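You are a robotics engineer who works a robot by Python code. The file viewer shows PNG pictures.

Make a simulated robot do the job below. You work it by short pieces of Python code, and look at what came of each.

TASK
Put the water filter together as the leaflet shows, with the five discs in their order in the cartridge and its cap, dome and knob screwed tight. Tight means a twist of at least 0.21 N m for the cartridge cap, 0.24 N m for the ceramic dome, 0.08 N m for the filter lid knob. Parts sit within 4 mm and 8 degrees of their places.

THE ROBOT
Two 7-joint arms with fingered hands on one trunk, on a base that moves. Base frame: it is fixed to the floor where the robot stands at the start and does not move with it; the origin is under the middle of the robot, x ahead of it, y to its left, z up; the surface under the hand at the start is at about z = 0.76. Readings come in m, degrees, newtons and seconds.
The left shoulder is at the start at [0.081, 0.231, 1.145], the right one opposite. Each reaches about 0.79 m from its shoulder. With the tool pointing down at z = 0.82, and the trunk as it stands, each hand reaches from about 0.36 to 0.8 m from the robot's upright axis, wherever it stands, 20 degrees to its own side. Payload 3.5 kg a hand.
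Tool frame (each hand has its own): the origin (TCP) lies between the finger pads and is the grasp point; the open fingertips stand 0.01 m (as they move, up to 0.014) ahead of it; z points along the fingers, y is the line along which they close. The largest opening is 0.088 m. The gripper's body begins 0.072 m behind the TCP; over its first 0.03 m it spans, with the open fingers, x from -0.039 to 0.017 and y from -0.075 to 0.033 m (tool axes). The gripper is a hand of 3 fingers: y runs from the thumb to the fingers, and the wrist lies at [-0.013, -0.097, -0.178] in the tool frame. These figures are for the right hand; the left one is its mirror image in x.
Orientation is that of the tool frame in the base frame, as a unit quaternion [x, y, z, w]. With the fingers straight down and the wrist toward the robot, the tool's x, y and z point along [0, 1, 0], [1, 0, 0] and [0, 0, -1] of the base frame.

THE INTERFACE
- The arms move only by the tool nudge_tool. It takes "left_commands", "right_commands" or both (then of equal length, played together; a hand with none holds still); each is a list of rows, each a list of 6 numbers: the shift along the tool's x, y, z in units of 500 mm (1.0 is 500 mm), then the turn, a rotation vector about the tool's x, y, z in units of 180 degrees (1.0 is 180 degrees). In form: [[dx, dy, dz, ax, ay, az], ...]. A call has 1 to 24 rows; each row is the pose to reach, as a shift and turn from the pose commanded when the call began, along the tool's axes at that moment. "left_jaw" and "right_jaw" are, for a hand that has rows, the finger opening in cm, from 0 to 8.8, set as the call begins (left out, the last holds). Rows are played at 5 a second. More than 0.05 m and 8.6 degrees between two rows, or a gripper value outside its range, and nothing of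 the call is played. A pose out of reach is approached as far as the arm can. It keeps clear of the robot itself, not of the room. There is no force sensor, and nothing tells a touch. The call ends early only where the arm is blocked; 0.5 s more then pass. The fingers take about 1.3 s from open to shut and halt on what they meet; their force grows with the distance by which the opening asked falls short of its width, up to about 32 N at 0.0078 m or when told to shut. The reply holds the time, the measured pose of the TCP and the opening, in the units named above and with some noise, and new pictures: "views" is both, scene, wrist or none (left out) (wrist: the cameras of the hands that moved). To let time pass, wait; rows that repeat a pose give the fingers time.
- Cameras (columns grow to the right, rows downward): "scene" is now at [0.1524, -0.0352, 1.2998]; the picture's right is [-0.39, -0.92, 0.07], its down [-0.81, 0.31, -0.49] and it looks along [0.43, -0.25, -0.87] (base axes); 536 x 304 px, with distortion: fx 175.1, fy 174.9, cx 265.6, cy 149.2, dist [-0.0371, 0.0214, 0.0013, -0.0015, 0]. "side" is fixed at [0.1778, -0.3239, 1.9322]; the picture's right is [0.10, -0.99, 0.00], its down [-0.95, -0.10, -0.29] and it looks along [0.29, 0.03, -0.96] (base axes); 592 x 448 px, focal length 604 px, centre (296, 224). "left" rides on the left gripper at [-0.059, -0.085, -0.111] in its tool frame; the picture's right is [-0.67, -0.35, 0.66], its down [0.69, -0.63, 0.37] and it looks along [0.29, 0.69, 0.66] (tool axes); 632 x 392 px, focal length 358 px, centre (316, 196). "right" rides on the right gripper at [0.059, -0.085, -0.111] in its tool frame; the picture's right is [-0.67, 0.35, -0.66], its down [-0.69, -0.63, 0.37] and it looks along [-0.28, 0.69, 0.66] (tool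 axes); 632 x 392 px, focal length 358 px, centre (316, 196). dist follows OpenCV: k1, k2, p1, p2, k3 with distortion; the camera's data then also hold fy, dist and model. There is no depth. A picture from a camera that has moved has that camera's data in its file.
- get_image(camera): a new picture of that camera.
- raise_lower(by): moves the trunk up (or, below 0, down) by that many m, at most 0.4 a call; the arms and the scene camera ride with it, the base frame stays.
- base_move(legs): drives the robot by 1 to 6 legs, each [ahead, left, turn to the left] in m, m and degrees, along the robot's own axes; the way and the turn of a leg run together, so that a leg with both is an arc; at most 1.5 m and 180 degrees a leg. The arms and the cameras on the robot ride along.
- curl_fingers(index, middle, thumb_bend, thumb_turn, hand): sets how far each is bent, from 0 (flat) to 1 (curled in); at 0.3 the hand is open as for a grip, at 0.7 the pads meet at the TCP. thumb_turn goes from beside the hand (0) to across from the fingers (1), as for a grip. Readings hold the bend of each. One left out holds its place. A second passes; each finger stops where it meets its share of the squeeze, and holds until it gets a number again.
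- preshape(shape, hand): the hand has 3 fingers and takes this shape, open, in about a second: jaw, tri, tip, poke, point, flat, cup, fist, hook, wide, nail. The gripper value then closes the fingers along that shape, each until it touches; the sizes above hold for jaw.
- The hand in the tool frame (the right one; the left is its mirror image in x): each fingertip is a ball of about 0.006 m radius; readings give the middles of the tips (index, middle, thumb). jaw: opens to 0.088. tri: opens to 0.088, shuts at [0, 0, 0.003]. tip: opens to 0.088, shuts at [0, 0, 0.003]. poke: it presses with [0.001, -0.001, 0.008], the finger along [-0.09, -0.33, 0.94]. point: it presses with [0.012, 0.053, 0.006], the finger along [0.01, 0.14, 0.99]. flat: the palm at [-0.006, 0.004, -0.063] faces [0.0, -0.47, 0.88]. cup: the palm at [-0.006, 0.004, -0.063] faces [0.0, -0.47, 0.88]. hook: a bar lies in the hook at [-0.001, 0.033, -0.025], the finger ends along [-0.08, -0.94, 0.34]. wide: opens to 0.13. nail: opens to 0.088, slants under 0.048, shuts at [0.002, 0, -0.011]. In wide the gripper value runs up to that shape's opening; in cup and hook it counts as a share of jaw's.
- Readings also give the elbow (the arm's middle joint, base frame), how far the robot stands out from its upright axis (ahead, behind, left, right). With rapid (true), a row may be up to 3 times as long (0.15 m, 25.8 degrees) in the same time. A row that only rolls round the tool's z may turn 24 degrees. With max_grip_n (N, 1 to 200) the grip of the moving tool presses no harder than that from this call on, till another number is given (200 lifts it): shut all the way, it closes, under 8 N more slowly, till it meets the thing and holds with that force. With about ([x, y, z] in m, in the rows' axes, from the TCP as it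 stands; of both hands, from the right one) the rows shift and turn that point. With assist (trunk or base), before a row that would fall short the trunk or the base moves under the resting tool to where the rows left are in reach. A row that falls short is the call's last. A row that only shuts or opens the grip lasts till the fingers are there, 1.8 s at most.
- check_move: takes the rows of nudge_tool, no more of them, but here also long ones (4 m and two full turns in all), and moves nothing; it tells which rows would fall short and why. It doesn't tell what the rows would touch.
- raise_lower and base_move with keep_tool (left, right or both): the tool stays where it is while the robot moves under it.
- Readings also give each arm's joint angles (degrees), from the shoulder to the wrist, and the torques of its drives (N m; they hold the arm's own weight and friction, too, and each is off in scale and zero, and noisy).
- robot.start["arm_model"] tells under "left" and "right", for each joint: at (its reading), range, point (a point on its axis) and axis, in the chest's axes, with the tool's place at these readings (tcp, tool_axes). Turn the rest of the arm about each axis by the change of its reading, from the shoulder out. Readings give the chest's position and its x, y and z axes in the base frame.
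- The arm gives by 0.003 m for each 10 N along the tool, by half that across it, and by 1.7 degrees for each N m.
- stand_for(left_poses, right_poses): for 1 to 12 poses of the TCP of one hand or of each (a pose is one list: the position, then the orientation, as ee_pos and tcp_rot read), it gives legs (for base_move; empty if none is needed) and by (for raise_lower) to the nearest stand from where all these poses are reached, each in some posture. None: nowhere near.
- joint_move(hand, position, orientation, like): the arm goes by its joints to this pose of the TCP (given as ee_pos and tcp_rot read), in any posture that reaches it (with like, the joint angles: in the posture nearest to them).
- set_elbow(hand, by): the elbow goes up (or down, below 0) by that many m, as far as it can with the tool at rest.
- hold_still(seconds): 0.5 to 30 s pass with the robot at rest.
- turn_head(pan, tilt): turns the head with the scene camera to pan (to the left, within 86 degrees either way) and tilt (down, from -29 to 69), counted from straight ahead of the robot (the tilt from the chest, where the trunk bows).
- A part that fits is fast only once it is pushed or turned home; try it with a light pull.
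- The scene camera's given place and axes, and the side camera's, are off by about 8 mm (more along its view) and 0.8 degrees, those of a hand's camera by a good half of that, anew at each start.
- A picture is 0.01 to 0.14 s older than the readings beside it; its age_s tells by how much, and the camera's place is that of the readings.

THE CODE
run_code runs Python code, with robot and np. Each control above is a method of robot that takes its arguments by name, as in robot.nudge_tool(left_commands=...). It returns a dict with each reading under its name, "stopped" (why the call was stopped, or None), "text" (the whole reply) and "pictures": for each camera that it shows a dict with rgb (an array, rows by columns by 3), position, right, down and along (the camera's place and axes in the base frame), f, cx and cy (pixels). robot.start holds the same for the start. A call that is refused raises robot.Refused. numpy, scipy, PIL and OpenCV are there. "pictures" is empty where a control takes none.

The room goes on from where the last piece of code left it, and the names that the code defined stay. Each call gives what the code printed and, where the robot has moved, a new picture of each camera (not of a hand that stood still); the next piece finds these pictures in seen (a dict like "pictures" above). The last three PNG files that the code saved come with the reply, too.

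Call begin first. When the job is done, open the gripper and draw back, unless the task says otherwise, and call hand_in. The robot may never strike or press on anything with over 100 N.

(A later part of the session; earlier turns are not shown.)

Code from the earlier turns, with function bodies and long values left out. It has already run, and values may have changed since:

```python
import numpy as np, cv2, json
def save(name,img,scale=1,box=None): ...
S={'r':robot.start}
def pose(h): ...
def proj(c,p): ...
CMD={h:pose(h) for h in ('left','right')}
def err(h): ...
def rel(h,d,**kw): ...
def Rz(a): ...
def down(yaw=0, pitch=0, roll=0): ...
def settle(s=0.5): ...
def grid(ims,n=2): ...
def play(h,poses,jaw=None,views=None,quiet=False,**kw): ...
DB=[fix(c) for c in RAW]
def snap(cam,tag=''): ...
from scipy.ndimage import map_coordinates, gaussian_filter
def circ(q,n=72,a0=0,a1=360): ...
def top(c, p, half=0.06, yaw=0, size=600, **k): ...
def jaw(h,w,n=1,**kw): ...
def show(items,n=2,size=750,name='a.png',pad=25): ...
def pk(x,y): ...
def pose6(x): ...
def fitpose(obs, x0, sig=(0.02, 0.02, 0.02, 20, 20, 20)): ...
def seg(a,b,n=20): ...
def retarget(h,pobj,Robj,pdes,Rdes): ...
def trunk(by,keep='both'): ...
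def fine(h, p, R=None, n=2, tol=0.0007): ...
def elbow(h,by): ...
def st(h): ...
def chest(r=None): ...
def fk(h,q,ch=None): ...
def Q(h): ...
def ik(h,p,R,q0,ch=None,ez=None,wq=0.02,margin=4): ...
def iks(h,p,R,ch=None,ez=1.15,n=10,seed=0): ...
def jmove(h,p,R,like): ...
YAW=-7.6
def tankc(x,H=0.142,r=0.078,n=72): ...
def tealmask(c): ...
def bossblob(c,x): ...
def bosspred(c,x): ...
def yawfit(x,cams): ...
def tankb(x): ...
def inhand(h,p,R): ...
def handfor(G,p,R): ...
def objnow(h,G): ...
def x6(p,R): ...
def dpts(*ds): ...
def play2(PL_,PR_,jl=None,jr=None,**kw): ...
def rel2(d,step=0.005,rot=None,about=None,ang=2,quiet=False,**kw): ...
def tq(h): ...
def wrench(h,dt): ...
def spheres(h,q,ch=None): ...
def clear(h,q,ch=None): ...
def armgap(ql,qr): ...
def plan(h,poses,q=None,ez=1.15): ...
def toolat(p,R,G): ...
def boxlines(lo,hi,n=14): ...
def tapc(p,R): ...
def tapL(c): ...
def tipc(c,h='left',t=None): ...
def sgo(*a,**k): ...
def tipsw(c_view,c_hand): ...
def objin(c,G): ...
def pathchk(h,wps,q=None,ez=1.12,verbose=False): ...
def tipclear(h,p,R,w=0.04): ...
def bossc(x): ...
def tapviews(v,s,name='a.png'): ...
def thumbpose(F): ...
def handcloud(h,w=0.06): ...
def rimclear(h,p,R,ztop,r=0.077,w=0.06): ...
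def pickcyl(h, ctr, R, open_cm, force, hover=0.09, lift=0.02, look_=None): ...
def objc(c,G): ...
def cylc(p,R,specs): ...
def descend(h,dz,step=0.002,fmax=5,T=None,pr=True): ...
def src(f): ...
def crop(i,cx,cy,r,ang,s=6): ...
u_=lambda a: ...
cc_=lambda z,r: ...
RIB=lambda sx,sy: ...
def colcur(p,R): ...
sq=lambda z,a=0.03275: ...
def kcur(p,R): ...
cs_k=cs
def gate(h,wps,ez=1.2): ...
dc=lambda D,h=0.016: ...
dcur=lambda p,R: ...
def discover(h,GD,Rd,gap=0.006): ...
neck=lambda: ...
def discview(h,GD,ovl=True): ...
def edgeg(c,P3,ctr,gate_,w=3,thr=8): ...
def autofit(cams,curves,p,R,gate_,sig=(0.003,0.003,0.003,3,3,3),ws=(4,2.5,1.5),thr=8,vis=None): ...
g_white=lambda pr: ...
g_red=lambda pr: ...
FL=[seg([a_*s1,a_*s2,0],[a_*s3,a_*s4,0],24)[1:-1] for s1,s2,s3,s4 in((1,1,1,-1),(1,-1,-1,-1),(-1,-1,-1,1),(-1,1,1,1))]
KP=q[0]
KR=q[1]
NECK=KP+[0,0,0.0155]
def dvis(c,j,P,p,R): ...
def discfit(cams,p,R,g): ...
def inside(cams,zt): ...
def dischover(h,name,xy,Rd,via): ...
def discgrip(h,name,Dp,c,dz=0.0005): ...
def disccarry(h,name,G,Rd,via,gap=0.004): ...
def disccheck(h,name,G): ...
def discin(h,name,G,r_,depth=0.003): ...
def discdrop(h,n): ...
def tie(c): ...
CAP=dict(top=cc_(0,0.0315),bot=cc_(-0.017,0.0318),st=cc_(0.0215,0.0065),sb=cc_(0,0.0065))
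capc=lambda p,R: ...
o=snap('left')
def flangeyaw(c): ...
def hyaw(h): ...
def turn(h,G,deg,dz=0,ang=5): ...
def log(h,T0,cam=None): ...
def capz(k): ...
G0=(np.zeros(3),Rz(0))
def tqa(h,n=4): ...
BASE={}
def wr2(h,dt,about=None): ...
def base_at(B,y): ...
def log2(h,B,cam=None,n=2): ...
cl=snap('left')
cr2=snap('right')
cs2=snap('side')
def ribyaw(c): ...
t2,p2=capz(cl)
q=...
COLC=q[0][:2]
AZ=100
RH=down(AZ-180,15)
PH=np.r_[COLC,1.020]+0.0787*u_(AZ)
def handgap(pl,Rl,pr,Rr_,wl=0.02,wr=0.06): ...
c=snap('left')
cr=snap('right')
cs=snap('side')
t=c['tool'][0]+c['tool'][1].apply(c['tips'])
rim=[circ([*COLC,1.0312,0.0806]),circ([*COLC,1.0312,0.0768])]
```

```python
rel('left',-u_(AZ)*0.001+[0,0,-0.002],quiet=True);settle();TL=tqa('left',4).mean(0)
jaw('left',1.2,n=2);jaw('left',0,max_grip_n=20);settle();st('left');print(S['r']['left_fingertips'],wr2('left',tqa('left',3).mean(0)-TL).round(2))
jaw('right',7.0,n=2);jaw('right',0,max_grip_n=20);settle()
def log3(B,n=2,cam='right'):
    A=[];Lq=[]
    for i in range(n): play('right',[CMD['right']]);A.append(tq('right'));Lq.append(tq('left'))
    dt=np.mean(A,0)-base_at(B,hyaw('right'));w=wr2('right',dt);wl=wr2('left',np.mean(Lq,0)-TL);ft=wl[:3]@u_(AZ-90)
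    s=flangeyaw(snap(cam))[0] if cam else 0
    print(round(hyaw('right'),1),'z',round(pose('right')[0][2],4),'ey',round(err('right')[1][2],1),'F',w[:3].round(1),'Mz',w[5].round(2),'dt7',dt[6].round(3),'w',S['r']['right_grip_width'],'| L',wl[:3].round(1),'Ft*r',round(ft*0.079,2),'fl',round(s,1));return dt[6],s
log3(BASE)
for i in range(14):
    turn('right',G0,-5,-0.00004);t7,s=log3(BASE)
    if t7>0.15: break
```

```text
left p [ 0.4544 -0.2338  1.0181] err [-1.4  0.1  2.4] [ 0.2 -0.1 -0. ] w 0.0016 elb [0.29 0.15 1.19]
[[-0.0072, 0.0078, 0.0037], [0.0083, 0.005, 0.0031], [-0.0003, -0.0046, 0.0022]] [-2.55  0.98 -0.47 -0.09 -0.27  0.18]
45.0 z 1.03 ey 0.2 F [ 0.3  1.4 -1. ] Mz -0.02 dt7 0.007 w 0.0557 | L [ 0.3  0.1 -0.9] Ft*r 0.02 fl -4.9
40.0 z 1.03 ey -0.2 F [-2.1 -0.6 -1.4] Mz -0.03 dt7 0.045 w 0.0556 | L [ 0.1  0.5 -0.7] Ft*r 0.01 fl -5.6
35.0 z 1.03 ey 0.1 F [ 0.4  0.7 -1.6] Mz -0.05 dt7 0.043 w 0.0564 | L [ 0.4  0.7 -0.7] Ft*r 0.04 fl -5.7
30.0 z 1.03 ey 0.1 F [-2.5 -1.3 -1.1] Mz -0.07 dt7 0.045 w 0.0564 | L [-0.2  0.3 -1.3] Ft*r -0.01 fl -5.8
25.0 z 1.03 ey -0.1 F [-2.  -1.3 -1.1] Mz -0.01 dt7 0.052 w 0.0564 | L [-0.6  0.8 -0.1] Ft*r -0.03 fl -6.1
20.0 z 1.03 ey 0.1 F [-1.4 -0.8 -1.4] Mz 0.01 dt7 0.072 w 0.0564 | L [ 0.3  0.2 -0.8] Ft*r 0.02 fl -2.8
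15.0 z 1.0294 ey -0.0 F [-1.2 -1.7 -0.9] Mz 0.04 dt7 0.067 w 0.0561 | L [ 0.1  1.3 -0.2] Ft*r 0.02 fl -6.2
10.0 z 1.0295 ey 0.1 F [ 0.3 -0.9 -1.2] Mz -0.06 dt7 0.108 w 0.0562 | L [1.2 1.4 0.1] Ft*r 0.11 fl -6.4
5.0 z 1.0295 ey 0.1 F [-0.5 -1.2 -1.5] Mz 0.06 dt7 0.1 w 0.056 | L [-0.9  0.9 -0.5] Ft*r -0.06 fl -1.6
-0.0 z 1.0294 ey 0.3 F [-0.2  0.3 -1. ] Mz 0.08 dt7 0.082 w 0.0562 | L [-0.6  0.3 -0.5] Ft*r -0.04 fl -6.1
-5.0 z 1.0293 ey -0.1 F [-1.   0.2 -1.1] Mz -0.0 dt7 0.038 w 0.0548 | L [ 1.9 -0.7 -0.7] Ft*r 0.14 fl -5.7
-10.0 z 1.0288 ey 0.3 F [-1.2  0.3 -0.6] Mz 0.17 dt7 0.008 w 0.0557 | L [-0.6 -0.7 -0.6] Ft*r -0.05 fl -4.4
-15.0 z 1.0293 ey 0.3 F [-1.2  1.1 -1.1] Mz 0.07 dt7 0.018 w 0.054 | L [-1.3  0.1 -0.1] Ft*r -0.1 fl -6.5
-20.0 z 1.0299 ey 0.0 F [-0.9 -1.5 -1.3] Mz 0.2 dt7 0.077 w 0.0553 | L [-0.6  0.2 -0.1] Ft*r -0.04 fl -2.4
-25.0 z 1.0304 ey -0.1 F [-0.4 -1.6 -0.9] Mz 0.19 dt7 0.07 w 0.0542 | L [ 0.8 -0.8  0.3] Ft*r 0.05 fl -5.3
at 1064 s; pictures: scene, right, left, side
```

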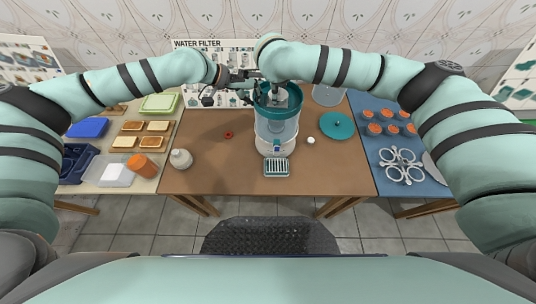

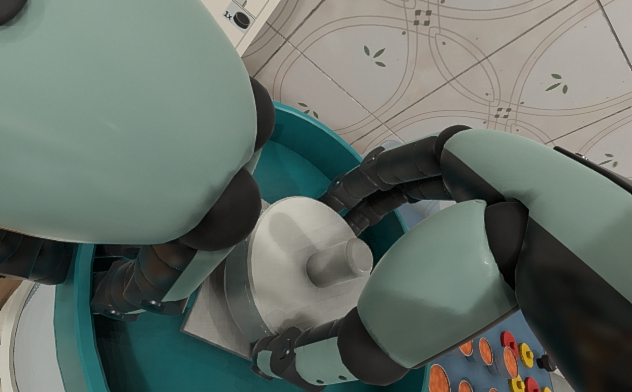

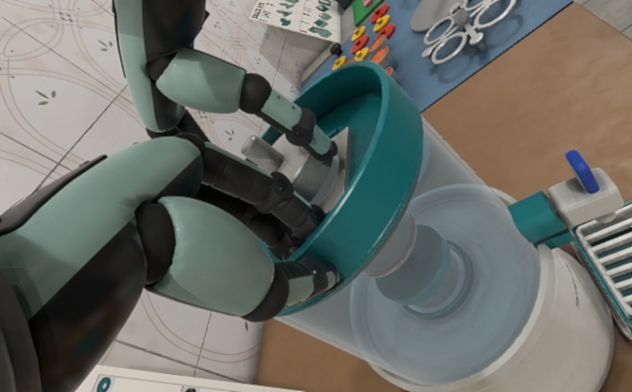

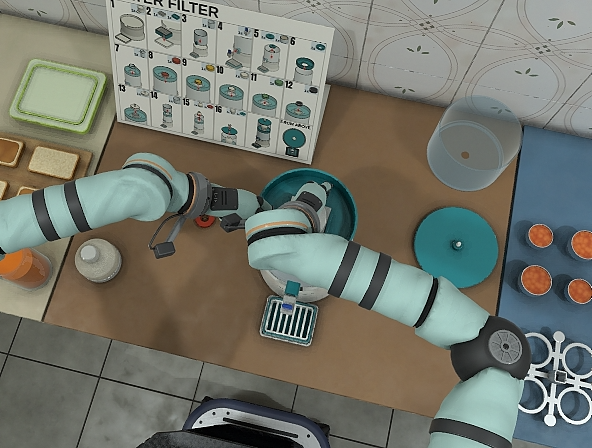

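```python
def stroke(force=20,lim=0.15,y0=45,y1=-25,st_=5):
    jaw('right',8.2,n=3);turn('right',G0,y0+4-hyaw('right'),ang=8);turn('right',G0,-4)
    jaw('right',7.0,n=2);jaw('right',0,max_grip_n=force);settle();log3(BASE);ims=[snap('right')]
    while hyaw('right')>y1+0.1:
        turn('right',G0,-st_,-0.00001*st_);t7,s=log3(BASE);ims.append(DB[-1])
        if t7>lim: break
    return ims
ims=stroke()
```

```text
45.0 z 1.0316 ey -0.0 F [-2.3 -1.1 -0.1] Mz -0.08 dt7 0.027 w 0.0545 | L [-0.8  1.1 -0.4] Ft*r -0.05 fl -4.7
40.0 z 1.0315 ey -0.1 F [-1.7 -0.6  1.3] Mz -0.03 dt7 0.045 w 0.0544 | L [ 1.2  0.5 -0.5] Ft*r 0.1 fl -4.7
35.0 z 1.0314 ey 0.1 F [ 0.2 -0.4  1.6] Mz -0.04 dt7 0.043 w 0.0542 | L [-0.4 -0.5 -0.6] Ft*r -0.04 fl -5.9
30.0 z 1.0313 ey -0.0 F [-1.1 -1.1  1.6] Mz -0.02 dt7 0.055 w 0.0541 | L [-0.6  0.2 -0.3] Ft*r -0.04 fl -5.8
25.0 z 1.0311 ey 0.3 F [0.7 0.6 1.2] Mz 0.02 dt7 0.052 w 0.049 | L [-2.2  1.4  0.6] Ft*r -0.15 fl -6.2
20.0 z 1.0296 ey 0.1 F [-1.7 -0.7  1.2] Mz 0.05 dt7 0.002 w 0.0489 | L [-2.3  1.7 -0.5] Ft*r -0.16 fl -6.2
15.0 z 1.0295 ey -0.0 F [-1.7  1.3  1.5] Mz 0.03 dt7 -0.028 w 0.0489 | L [-1.  -0.4 -0.1] Ft*r -0.09 fl -6.2
10.0 z 1.0296 ey 0.2 F [-1.3  2.2  0.5] Mz 0.08 dt7 -0.052 w 0.0489 | L [-1.2 -1.9 -0.7] Ft*r -0.12 fl -6.3
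5.0 z 1.0294 ey 0.1 F [-1.5  0.2  1.2] Mz 0.04 dt7 0.015 w 0.0489 | L [ 0.  -1.3 -0.2] Ft*r -0.02 fl -6.4
-0.0 z 1.0294 ey 0.0 F [-0.9  2.4  1.3] Mz 0.02 dt7 -0.033 w 0.0489 | L [-2.  -0.  -0.9] Ft*r -0.15 fl -6.1
-5.0 z 1.0293 ey 0.4 F [-1.   2.2  1.3] Mz 0.2 dt7 -0.037 w 0.0489 | L [-2.2 -1.4 -0.2] Ft*r -0.19 fl -5.9
-10.0 z 1.0293 ey 0.0 F [-1.1  2.6  1.3] Mz 0.2 dt7 -0.072 w 0.0489 | L [-2.3 -1.7 -0.1] Ft*r -0.2 fl -6.4
-15.0 z 1.0293 ey 0.2 F [-1.2  1.7  1.1] Mz 0.27 dt7 -0.047 w 0.0489 | L [-1.5 -1.6  0.4] Ft*r -0.14 fl -6.3
-20.0 z 1.0291 ey -0.0 F [-1.2  1.9  2.4] Mz 0.25 dt7 -0.043 w 0.0489 | L [ 0.2 -2.4 -0.6] Ft*r -0.02 fl -6.3
-25.0 z 1.0291 ey -0.0 F [-2.   1.8  1.4] Mz 0.27 dt7 -0.035 w 0.0488 | L [-2.  -2.   0.2] Ft*r -0.18 fl -3.9
at 1090 s; pictures: scene, right, side
```

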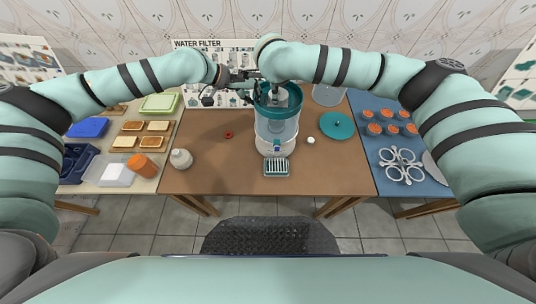

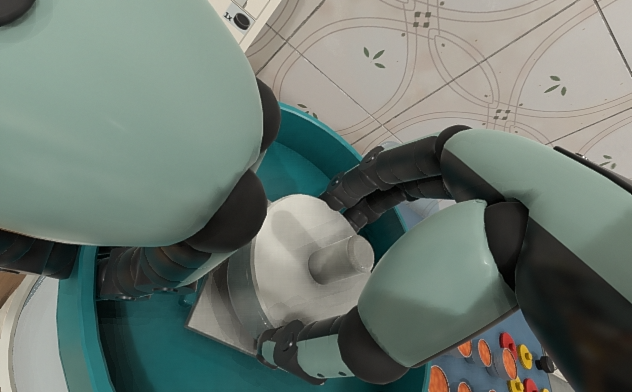

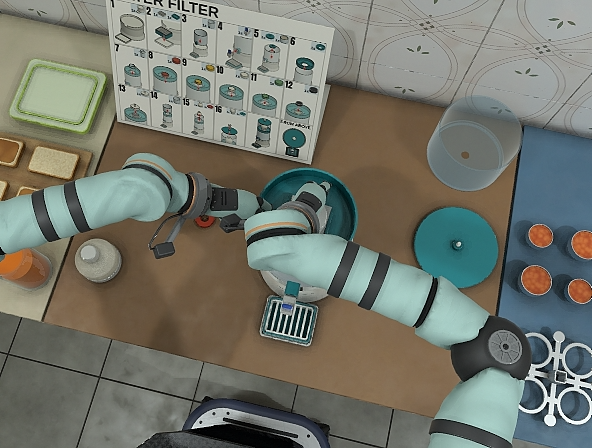

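```python
for i in (0,3,4,5,14): print(i,ims[i]['tips'],ims[i]['tool'][0])
cl=snap('left')
show([(ims[i],[],[210,180,400,390]) for i in (0,3,4,8,14)]+[(cl,[],[220,90,380,250])],n=3,size=620)
```

```text
0 [[0.0086, 0.035, 0.0036], [-0.0067, 0.0344, 0.0029], [0.0003, -0.0338, 0.0032]] [ 0.4668 -0.3116  1.0311]
3 [[0.0077, 0.0355, 0.0038], [-0.0067, 0.0344, 0.0029], [-0.0004, -0.0341, 0.0032]] [ 0.4666 -0.3116  1.0307]
4 [[0.0074, 0.0331, 0.0032], [-0.007, 0.0342, 0.004], [0.0012, -0.0324, 0.0028]] [ 0.467  -0.3112  1.0304]
5 [[0.0072, 0.0329, 0.0033], [-0.0072, 0.0329, 0.0031], [0.0012, -0.0324, 0.0028]] [ 0.4677 -0.3112  1.0305]
14 [[0.0083, 0.0331, 0.0042], [-0.0074, 0.0329, 0.0029], [0.0004, -0.0316, 0.0022]] [ 0.4682 -0.3112  1.0297]
at 1090 s; pictures: a.png
```

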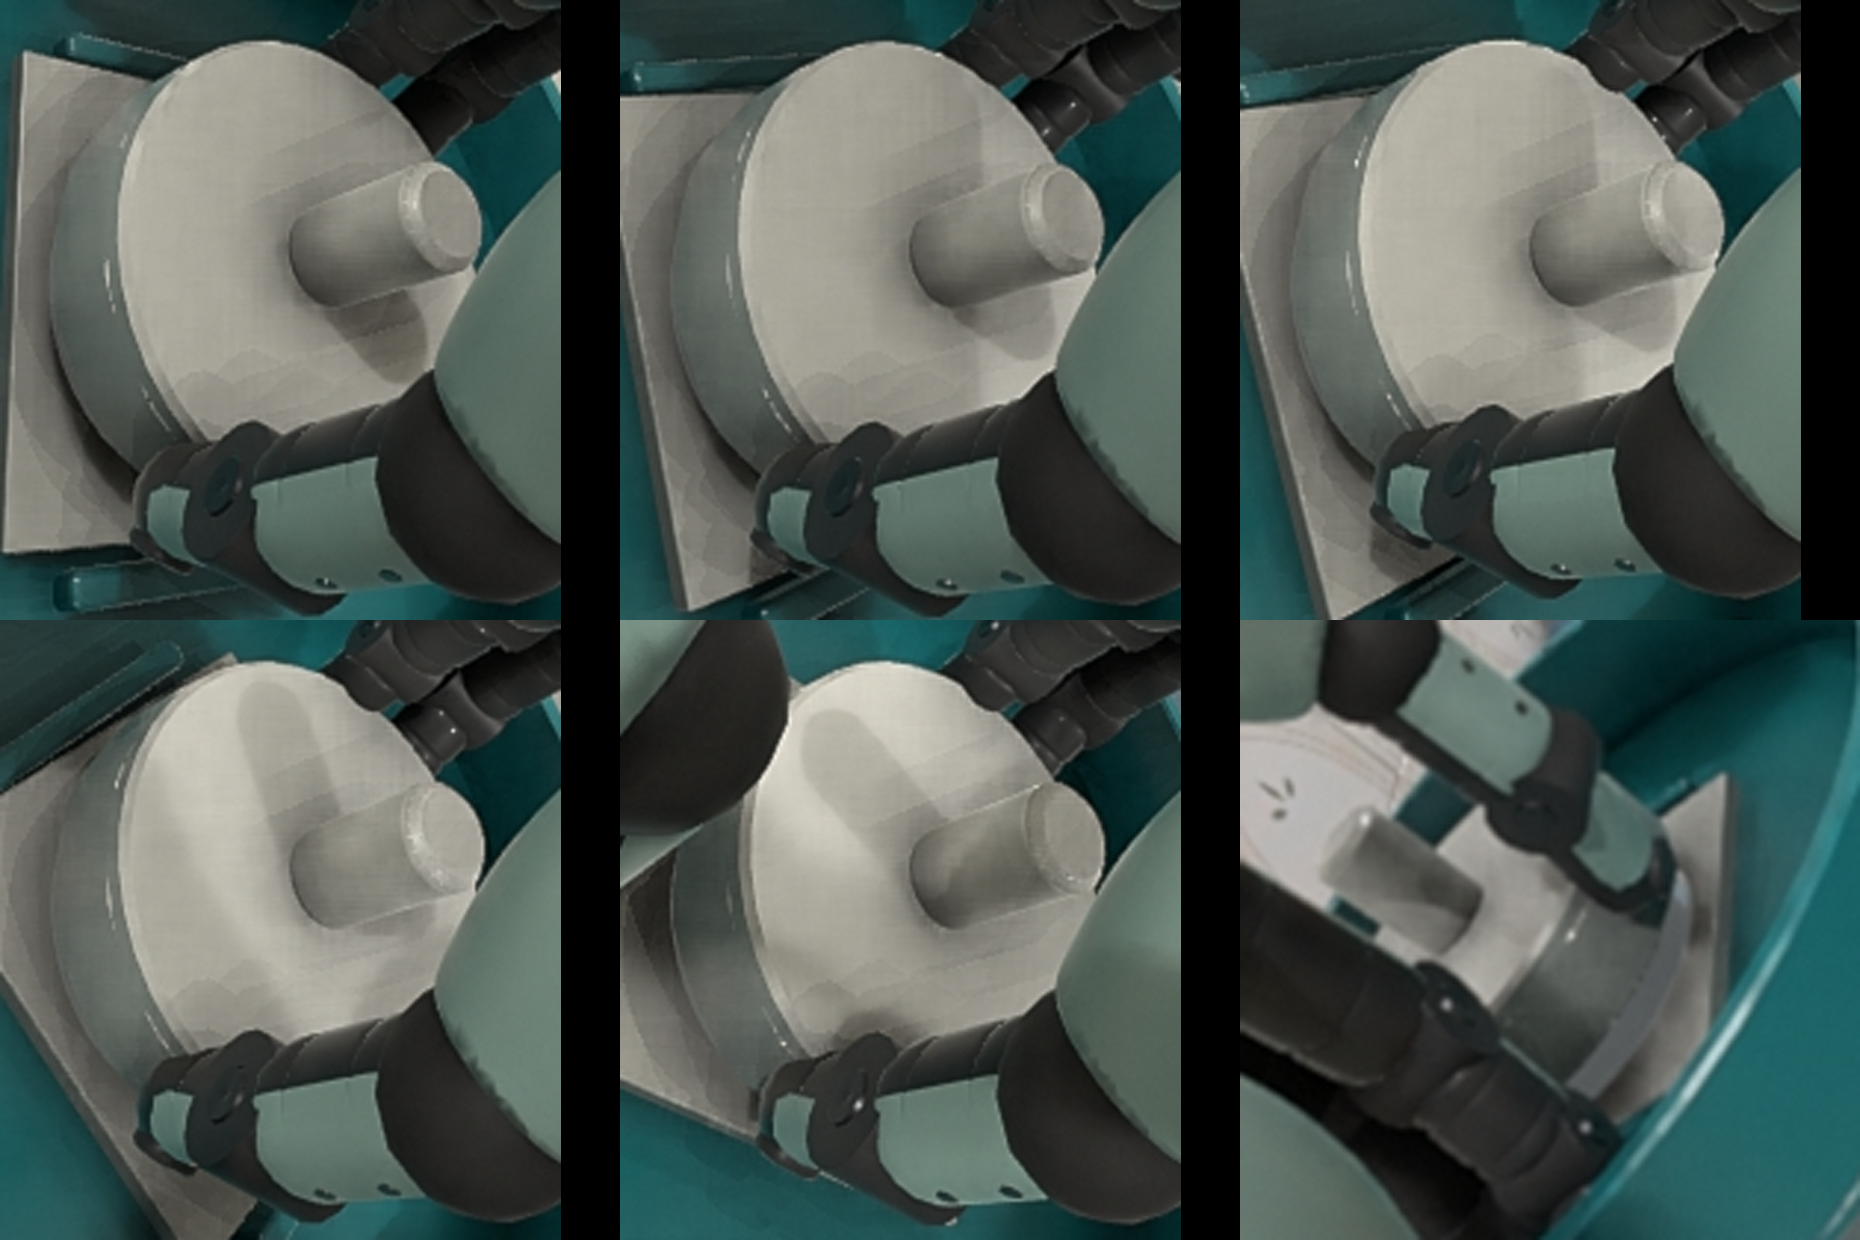

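```python
def unwrap(c,ctr,r,z0,z1,a0,a1,Rh=None,n=900):
    A=np.radians(np.linspace(a0,a1,n));Z=np.linspace(z1,z0,90)
    P_=np.stack([np.outer(np.ones(90),ctr[0]+r*np.cos(A)),np.outer(np.ones(90),ctr[1]+r*np.sin(A)),np.outer(Z,np.ones(n))],-1).reshape(-1,3)
    uv=proj(c,P_).reshape(90,n,2).astype(np.float32);im=cv2.remap(c['rgb'],uv[...,0],uv[...,1],cv2.INTER_CUBIC).astype(float)
    lo,hi=np.percentile(im,[3,97]);return np.clip((im-lo)/(hi-lo)*255,0,255).astype(np.uint8)
def enh(c,box,s=4):
    x0,y0,x1,y1=box;g=c['rgb'][y0:y1,x0:x1].astype(float).mean(2);g=gaussian_filter(g,0.7)-gaussian_filter(g,6)
    g=np.clip(128+g*14,0,255).astype(np.uint8);return cv2.resize(np.dstack([g]*3),None,fx=s,fy=s,interpolation=cv2.INTER_CUBIC)
save('a.png',grid([enh(ims[i],[215,185,305,345]) for i in (0,1,2,3,4,6,8,10,12,14)],5))
jaw('right',8.2,n=3);turn('right',G0,49-hyaw('right'),ang=8);turn('right',G0,-4);settle();cr=snap('right')
for k in (cr,cr2):
    p_,R_=k['tool'];q=autofit([k],[CAP['top'][::8]],np.r_[NECK[:2],1.032],Rz(0),lambda pr:pr[:,0],sig=(.003,.003,.003,.01,.01,.01),ws=(6,3,2),thr=8);print(q[0],q[3:])
```

```text
[ 0.4666 -0.3112  1.0333] ([26], 0.12)
[ 0.4671 -0.3126  1.0331] ([28], 0.15)
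at 1095 s; pictures: scene, right, side, a.png
```

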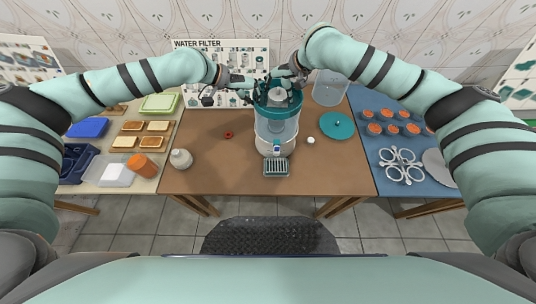

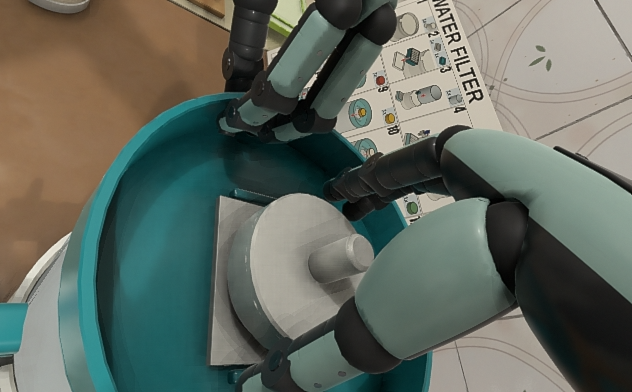

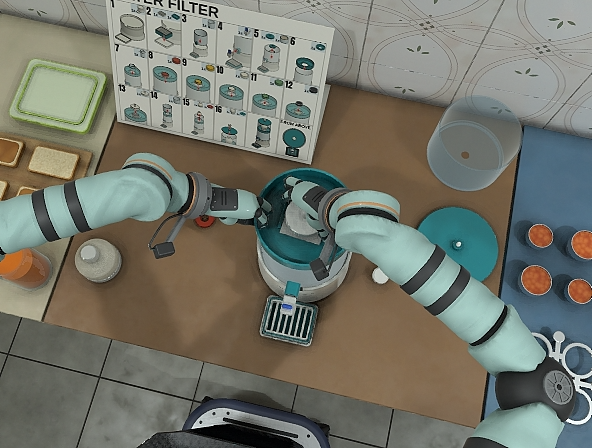

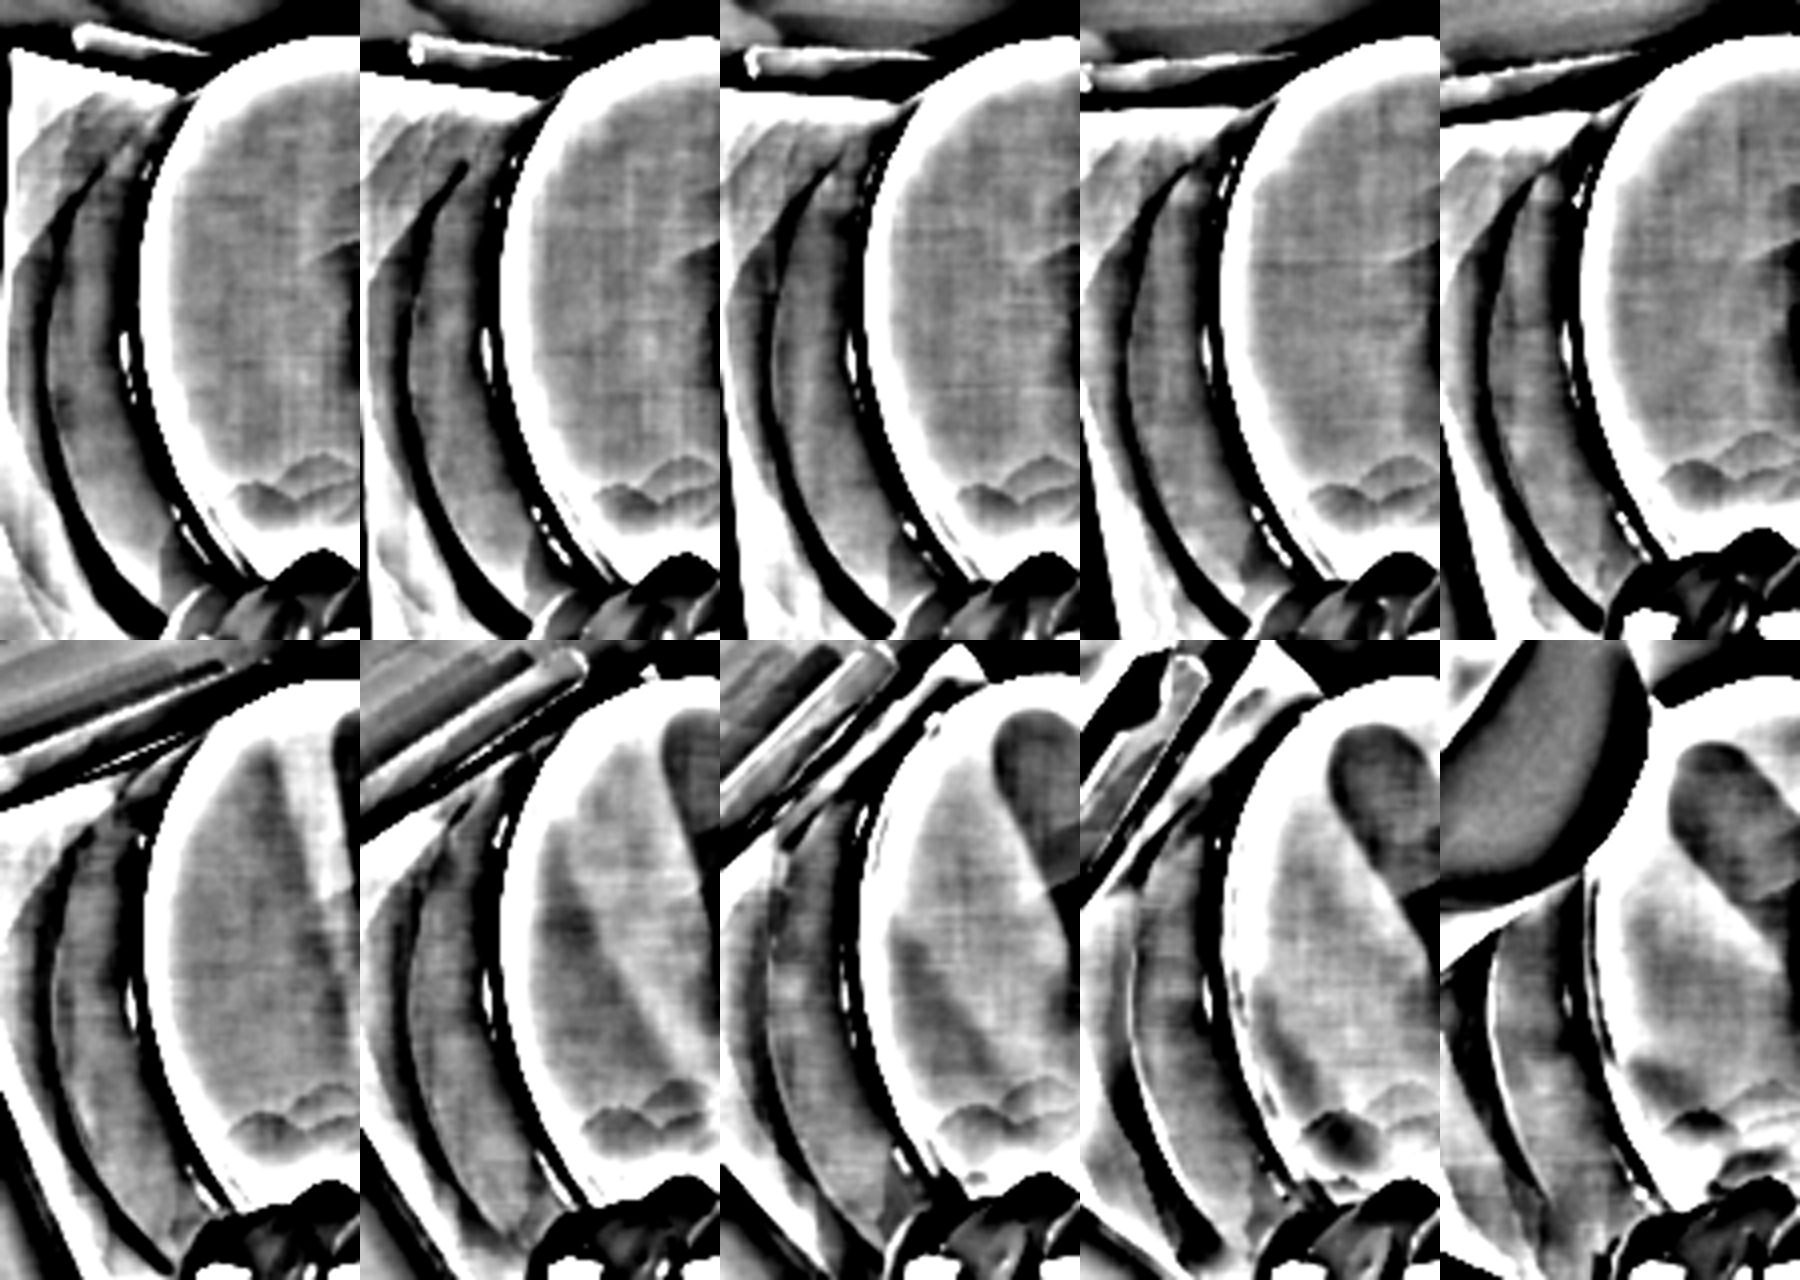

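```python
def caph(k,yaw=-4.5):
    q=autofit([k],FL,KP+[-0.0008,0.0008,0],Rz(yaw)*KR,g_white,sig=(.002,.002,.0005,.01,.01,4),ws=(10,5,2.5,1.5))
    q2=autofit([k],[CAP['top'][::6]],q[0]+[0,0,0.025],Rz(0),lambda pr:pr[:,0],sig=(.00001,.00001,.005,.01,.01,.01),ws=(6,3,2),thr=8)
    y=k['tool'][1].apply([0,1,0]);return k['id'],round(np.degrees(np.arctan2(y[1],y[0]))),round((q2[0][2]-q[0][2])*1000,2),round(x6(*q[:2])[5],1),q[3],q2[3:]
for k in DB[392:]:
    if k['cam']=='right':
        r_=caph(k)
        if r_[1]>=29: print(r_)
```

```text
(392, 85, np.float64(24.31), np.float64(-8.1), [3, 13, 22, 1], ([30], 0.31))
(424, 85, np.float64(23.7), np.float64(-11.6), [2, 10, 22, 2], ([36], 0.3))
(431, 45, np.float64(23.96), np.float64(-11.9), [4, 7, 22, 8], ([36], 0.67))
(433, 45, np.float64(24.13), np.float64(-11.6), [3, 6, 22, 8], ([35], 0.55))
(434, 40, np.float64(24.21), np.float64(-12.4), [5, 22, 8], ([35], 0.66))
(435, 35, np.float64(24.24), np.float64(-12.5), [1, 5, 22, 10], ([33], 0.47))
(436, 30, np.float64(24.03), np.float64(-12.5), [1, 5, 22, 11], ([32], 0.66))
(448, 45, np.float64(23.57), np.float64(-11.4), [1, 6, 22, 8], ([34], 0.55))
(449, 45, np.float64(23.55), np.float64(-11.4), [6, 22, 8], ([34], 0.56))
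(450, 40, np.float64(23.4), np.float64(-11.4), [1, 6, 22, 8], ([34], 0.57))
(451, 35, np.float64(23.52), np.float64(-12.6), [5, 22, 10], ([33], 0.54))
(452, 30, np.float64(23.49), np.float64(-12.5), [5, 22, 11], ([31], 0.52))
(465, 45, np.float64(22.98), np.float64(-12.1), [1, 7, 22, 8], ([35], 0.62))
at 1095 s; pictures: none, as the robot has not moved
```

```python
def log3(B,n=2):
    A=[];Lq=[]
    for i in range(n): play('right',[CMD['right']]);A.append(tq('right'));Lq.append(tq('left'))
    dt=np.mean(A,0)-base_at(B,hyaw('right'));w=wr2('right',dt);wl=wr2('left',np.mean(Lq,0)-TL);ft=wl[:3]@u_(AZ-90)
    print(round(hyaw('right'),1),'z',round(pose('right')[0][2],4),'ey',round(err('right')[1][2],1),'F',w[:3].round(1),'Mz',w[5].round(2),'dt7',dt[6].round(3),'w',S['r']['right_grip_width'],'| L',wl[:3].round(1),'Ft*r',round(ft*0.079,2));return dt[6],ft*0.079
def stroke(force=15,lim=0.15,y0=45,y1=-25,st_=7,back=True):
    if back: jaw('right',8.2,n=3);turn('right',G0,y0+4-hyaw('right'),ang=8);turn('right',G0,-4)
    print(caph(snap('right')))
    jaw('right',7.0,n=2);jaw('right',0,max_grip_n=force);settle();log3(BASE);ims=[snap('right')]
    while hyaw('right')>y1+0.1:
        turn('right',G0,-st_,-0.000008*st_);t7,s=log3(BASE);ims.append(snap('right'))
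        if t7>lim or s>0.25: return ims,True
    return ims,False
rel('right',[-0.0005,0.0003,-0.003],quiet=True)
ims,hit=stroke(back=False)
if not hit: ims,hit=stroke()
```

```text
(466, 45, np.float64(22.95), np.float64(-12.3), [1, 6, 22, 8], ([33], 0.47))
45.0 z 1.0245 ey 0.3 F [-1.   0.8 -0.1] Mz -0.04 dt7 0.017 w 0.0566 | L [0.1 0.4 0.7] Ft*r 0.01
38.0 z 1.0243 ey 0.3 F [-0.8  1.4  1.1] Mz -0.04 dt7 0.004 w 0.0565 | L [ 1.2 -0.6 -0.4] Ft*r 0.09
31.0 z 1.0256 ey 0.4 F [-1.2  2.6  1.2] Mz -0.05 dt7 -0.065 w 0.0565 | L [ 1. -1. -0.] Ft*r 0.06
24.0 z 1.0253 ey 0.1 F [-0.   0.9 -1.4] Mz -0.01 dt7 0.011 w 0.051 | L [-0.1 -1.2 -0.7] Ft*r -0.02
17.0 z 1.0251 ey -0.0 F [-2.9 -0.3 -1.6] Mz 0.04 dt7 0.019 w 0.0508 | L [ 0.3 -0.9 -1.1] Ft*r 0.01
10.0 z 1.0253 ey -0.0 F [-1.4  2.5 -1.4] Mz -0.03 dt7 -0.042 w 0.0513 | L [-1.1 -0.9 -0.3] Ft*r -0.1
3.0 z 1.0252 ey -0.1 F [-2.2  2.2 -2. ] Mz 0.16 dt7 -0.024 w 0.0513 | L [ 0.6 -3.1 -0.9] Ft*r 0.01
-4.0 z 1.0251 ey -0.1 F [-0.9  2.1 -1.7] Mz 0.16 dt7 -0.012 w 0.0521 | L [-0.6 -1.8 -0. ] Ft*r -0.07
-11.0 z 1.0243 ey 0.3 F [-2.   1.9 -1.2] Mz 0.24 dt7 -0.028 w 0.0481 | L [-1.7 -1.5 -0.6] Ft*r -0.15
-18.0 z 1.0241 ey 0.0 F [-0.9  1.  -1.4] Mz 0.29 dt7 -0.015 w 0.0481 | L [-0.7 -1.8 -0.3] Ft*r -0.08
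-25.0 z 1.0239 ey 0.3 F [-1.7  1.5 -0.7] Mz 0.25 dt7 0.02 w 0.0487 | L [-1.2 -1.  -0.1] Ft*r -0.1
(478, 45, np.float64(22.39), np.float64(-12.5), [6, 22, 8], ([33], 0.5))
45.0 z 1.0262 ey 0.3 F [-1.4 -0.1 -0.3] Mz -0.03 dt7 0.037 w 0.0568 | L [-0.9  0.7 -0.5] Ft*r -0.06
38.0 z 1.0229 ey 0.3 F [-1.4  1.6 -0.6] Mz -0.07 dt7 0.004 w 0.0569 | L [ 0.2 -0.1  0.1] Ft*r 0.01
31.0 z 1.0228 ey 0.3 F [-1.9 -0.5 -2. ] Mz -0.03 dt7 0.06 w 0.0555 | L [-0.3 -0.2 -0.4] Ft*r -0.02
24.0 z 1.0235 ey 0.2 F [-3.   0.7 -1.6] Mz -0.01 dt7 0.011 w 0.0564 | L [0.2 1.4 0.1] Ft*r 0.04
17.0 z 1.0235 ey 0.2 F [-2.1  0.1 -1.1] Mz 0.0 dt7 0.004 w 0.058 | L [-0.5 -0.3  0.1] Ft*r -0.04
10.0 z 1.0234 ey 0.4 F [-1.   0.9 -1.3] Mz 0.03 dt7 -0.007 w 0.0565 | L [-2.3  0.1  0.3] Ft*r -0.18
3.0 z 1.023 ey 0.3 F [-0.7  2.3  0.6] Mz 0.09 dt7 -0.044 w 0.0555 | L [-1.8 -1.2  0. ] Ft*r -0.16
-4.0 z 1.0231 ey 0.1 F [-1.4  1.9 -0.7] Mz 0.15 dt7 -0.042 w 0.0553 | L [-1.3 -1.7 -0.8] Ft*r -0.12
-11.0 z 1.0244 ey 0.0 F [-1.7  2.4 -0.8] Mz 0.17 dt7 -0.028 w 0.0553 | L [-1.7 -0.9 -0.3] Ft*r -0.15
-18.0 z 1.0228 ey 0.3 F [-1.6  0.7  0.9] Mz 0.14 dt7 -0.075 w 0.0501 | L [-1.8 -0.4 -0.2] Ft*r -0.15
-25.0 z 1.0235 ey 0.1 F [-0.7  1.7 -1.1] Mz 0.13 dt7 0.035 w 0.0478 | L [ 0.5 -1.2 -0.5] Ft*r 0.02
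at 1135 s; pictures: scene, right, side
```

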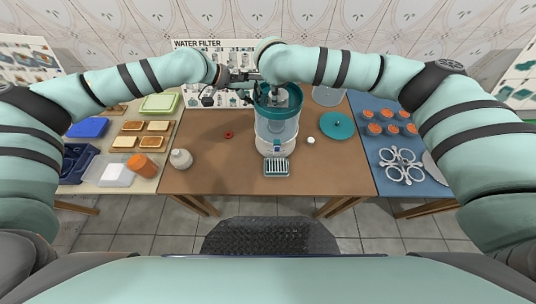

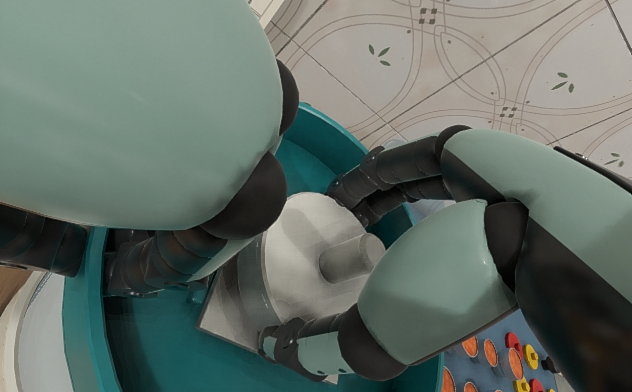

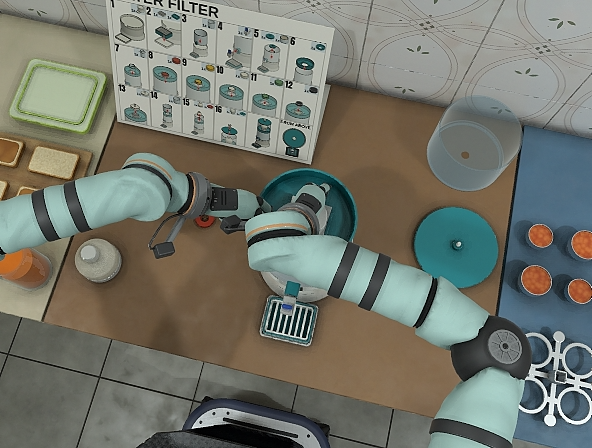

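```python
for k in range(3):
    ims,hit=stroke()
    if hit: break
print(hit)
```

```text
(490, 45, np.float64(21.69), np.float64(-11.2), [4, 22, 8], ([33], 0.57))
45.0 z 1.0231 ey 0.2 F [-2.1  0.5 -0.2] Mz -0.11 dt7 -0.018 w 0.0552 | L [ 0.1 -0.4 -0.7] Ft*r 0.0
38.0 z 1.0229 ey -0.2 F [-1.7  2.8  1. ] Mz 0.01 dt7 -0.056 w 0.0552 | L [ 1.8 -1.7 -0.7] Ft*r 0.12
31.0 z 1.0231 ey 0.3 F [-1.7  2.6 -0.7] Mz -0.07 dt7 -0.065 w 0.0552 | L [-0.2 -1.2 -0.6] Ft*r -0.03
24.0 z 1.0228 ey 0.3 F [0.4 2.1 1.3] Mz 0.02 dt7 -0.034 w 0.0557 | L [-1.2 -1.2 -0.1] Ft*r -0.11
17.0 z 1.0228 ey 0.2 F [-0.9  1.2  1.2] Mz 0.08 dt7 -0.046 w 0.0556 | L [-1.3 -0.8 -0.2] Ft*r -0.11
10.0 z 1.0226 ey 0.2 F [-1.8  2.5  0.9] Mz -0.05 dt7 -0.077 w 0.0536 | L [-0.4 -0.6 -1. ] Ft*r -0.04
3.0 z 1.0227 ey 0.3 F [-1.3  2.2 -0.9] Mz 0.15 dt7 -0.049 w 0.0536 | L [-0.5 -1.7  0.1] Ft*r -0.06
-4.0 z 1.0222 ey 0.1 F [-1.   2.5  1. ] Mz 0.17 dt7 -0.052 w 0.0536 | L [-1.9 -1.9 -1. ] Ft*r -0.18
-11.0 z 1.0221 ey 0.3 F [-1.2  1.8  1.2] Mz 0.26 dt7 -0.043 w 0.0536 | L [-1.5 -1.6 -0.4] Ft*r -0.14
-18.0 z 1.022 ey -0.1 F [-0.9  2.1  1.9] Mz 0.06 dt7 -0.06 w 0.0536 | L [-2.5 -1.1 -0. ] Ft*r -0.21
-25.0 z 1.022 ey 0.3 F [0.8 0.4 1.9] Mz 0.08 dt7 -0.045 w 0.0536 | L [-0.4 -2.  -0.5] Ft*r -0.06
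(502, 45, np.float64(21.22), np.float64(-11.4), [1, 5, 22, 8], ([34], 0.58))
45.0 z 1.0231 ey 0.3 F [-2.6 -0.2 -1.3] Mz -0.1 dt7 0.042 w 0.0626 | L [-0.5  1.3  0.1] Ft*r -0.02
38.0 z 1.023 ey -0.1 F [-1.8 -0.8 -1.7] Mz -0.01 dt7 0.084 w 0.062 | L [ 1.  -0.3 -0.2] Ft*r 0.08
31.0 z 1.023 ey 0.2 F [-0.4 -0.1 -1.7] Mz 0.0 dt7 0.14 w 0.0619 | L [ 3.3 -0.1 -0.4] Ft*r 0.25
True
at 1169 s; pictures: scene, right, side
```

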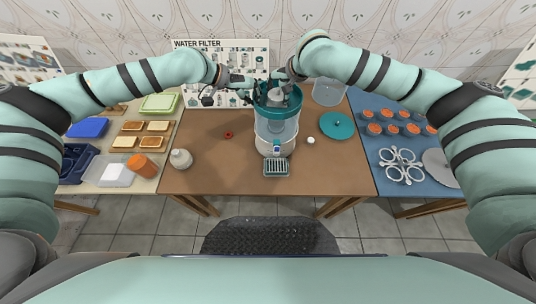

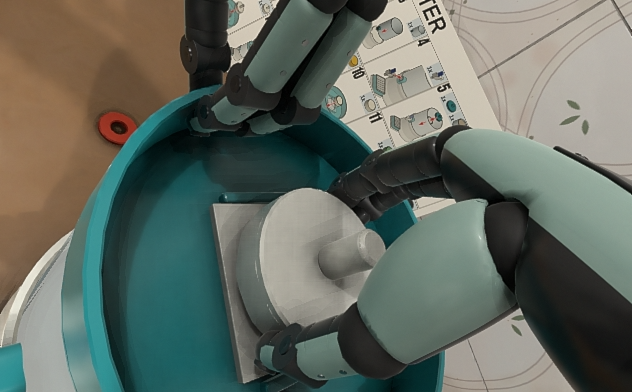

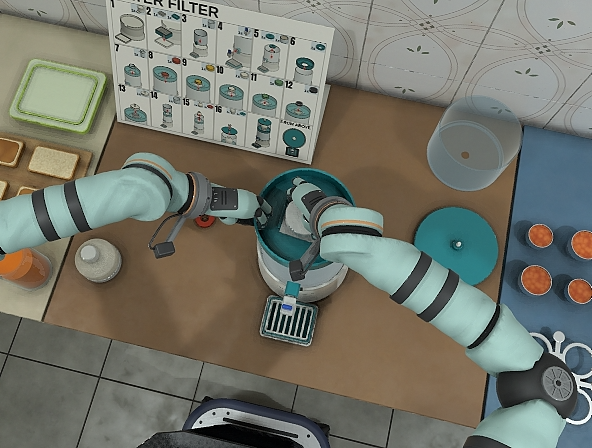

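```python
for i in range(8):
    turn('right',G0,-3,-0.00002);t7,s=log3(BASE,3);ims.append(snap('right'));print('   ',caph(ims[-1])[2:4],ims[-1]['tips'])
    if t7>0.36 or s>0.55: break
save('a.png',grid([enh(k,[220,180,310,340]) for k in ims],6))
```

```text
28.0 z 1.0221 ey 0.2 F [-2.4 -1.1 -1.4] Mz 0.0 dt7 0.086 w 0.057 | L [ 1.5  0.4 -0.3] Ft*r 0.12
    (np.float64(21.24), np.float64(-12.0)) [[0.0072, 0.0349, 0.0039], [-0.0064, 0.0346, 0.0027], [-0.0009, -0.0324, 0.0027]]
25.0 z 1.0221 ey 0.2 F [-2.7 -0.3 -1.4] Mz -0.02 dt7 0.067 w 0.0572 | L [ 2.5  0.5 -0.1] Ft*r 0.2
    (np.float64(21.31), np.float64(-12.1)) [[0.0072, 0.0349, 0.0039], [-0.0064, 0.0346, 0.0027], [-0.001, -0.032, 0.0022]]
22.0 z 1.023 ey 0.3 F [-0.2  1.3 -1.8] Mz 0.0 dt7 0.054 w 0.0552 | L [-1.9 -0.6 -0. ] Ft*r -0.16
    (np.float64(21.38), np.float64(-13.3)) [[0.0072, 0.0349, 0.0039], [-0.0075, 0.0346, 0.0029], [-0.0003, -0.0322, 0.0031]]
19.0 z 1.0232 ey 0.3 F [-1.4 -1.4 -1.7] Mz 0.09 dt7 0.061 w 0.0556 | L [-0.1  0.4  0.1] Ft*r -0.0
    (np.float64(21.2), np.float64(-13.4)) [[0.0072, 0.0349, 0.0039], [-0.0085, 0.0334, 0.0024], [-0.0003, -0.0322, 0.0031]]
16.0 z 1.0231 ey 0.4 F [-1.7 -0.1 -1.7] Mz 0.0 dt7 0.054 w 0.0557 | L [ 0.2 -0.5  0.1] Ft*r 0.01
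    (np.float64(21.24), np.float64(-13.4)) [[0.008, 0.0343, 0.0042], [-0.0085, 0.0334, 0.0024], [-0.0004, -0.032, 0.0031]]
13.0 z 1.0218 ey -0.2 F [-2.   0.1 -1.8] Mz -0.01 dt7 0.061 w 0.0536 | L [ 0.2  0.  -0. ] Ft*r 0.02
    (np.float64(22.95), np.float64(-13.7)) [[0.0071, 0.0353, 0.0043], [-0.0088, 0.0342, 0.0027], [0.0002, -0.0329, 0.0022]]
10.0 z 1.0228 ey 0.3 F [ 1.3  1.4 -1.1] Mz 0.03 dt7 0.068 w 0.0514 | L [ 1.1 -1.4 -0.4] Ft*r 0.07
    (np.float64(21.1), np.float64(-13.5)) [[0.0071, 0.0327, 0.0044], [-0.008, 0.0328, 0.0031], [0.0013, -0.0316, 0.003]]
7.0 z 1.0228 ey -0.0 F [-1.6  1.5 -1.4] Mz 0.05 dt7 -0.011 w 0.0508 | L [ 1.  -1.1 -0.3] Ft*r 0.07
    (np.float64(21.05), np.float64(-13.7)) [[0.0071, 0.0327, 0.0044], [-0.0063, 0.0317, 0.0024], [-0.0003, -0.0295, 0.0028]]
at 1182 s; pictures: scene, right, side
```

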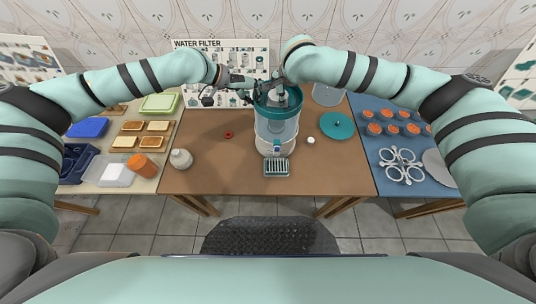

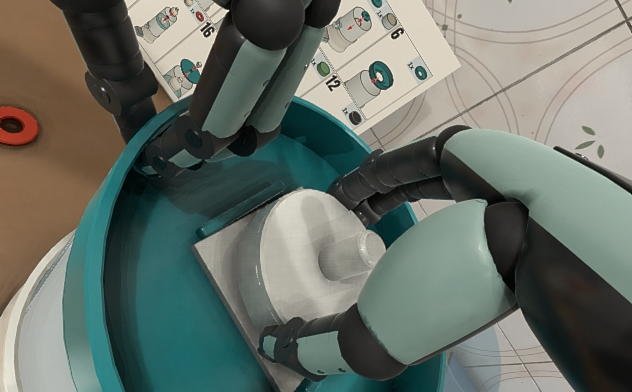

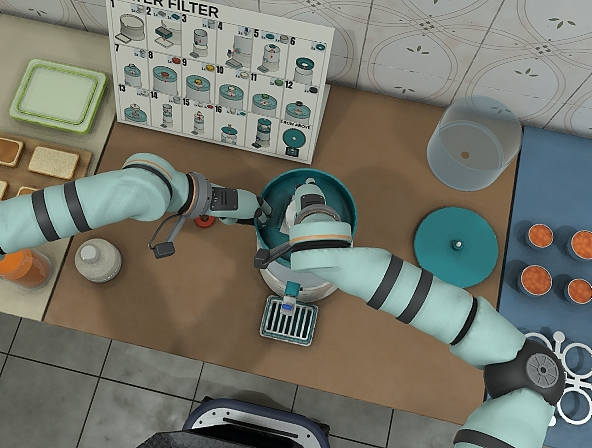

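```python
save('b.png',grid([enh(k,[225,180,300,340]) for k in ims],6))
cl=snap('left')
show([(ims[0],[],[210,170,400,390]),(ims[-1],[],[210,170,400,390]),(cl,[],[220,90,380,250])],n=3,size=620)
```

```text
at 1182 s; pictures: b.png, a.png
```

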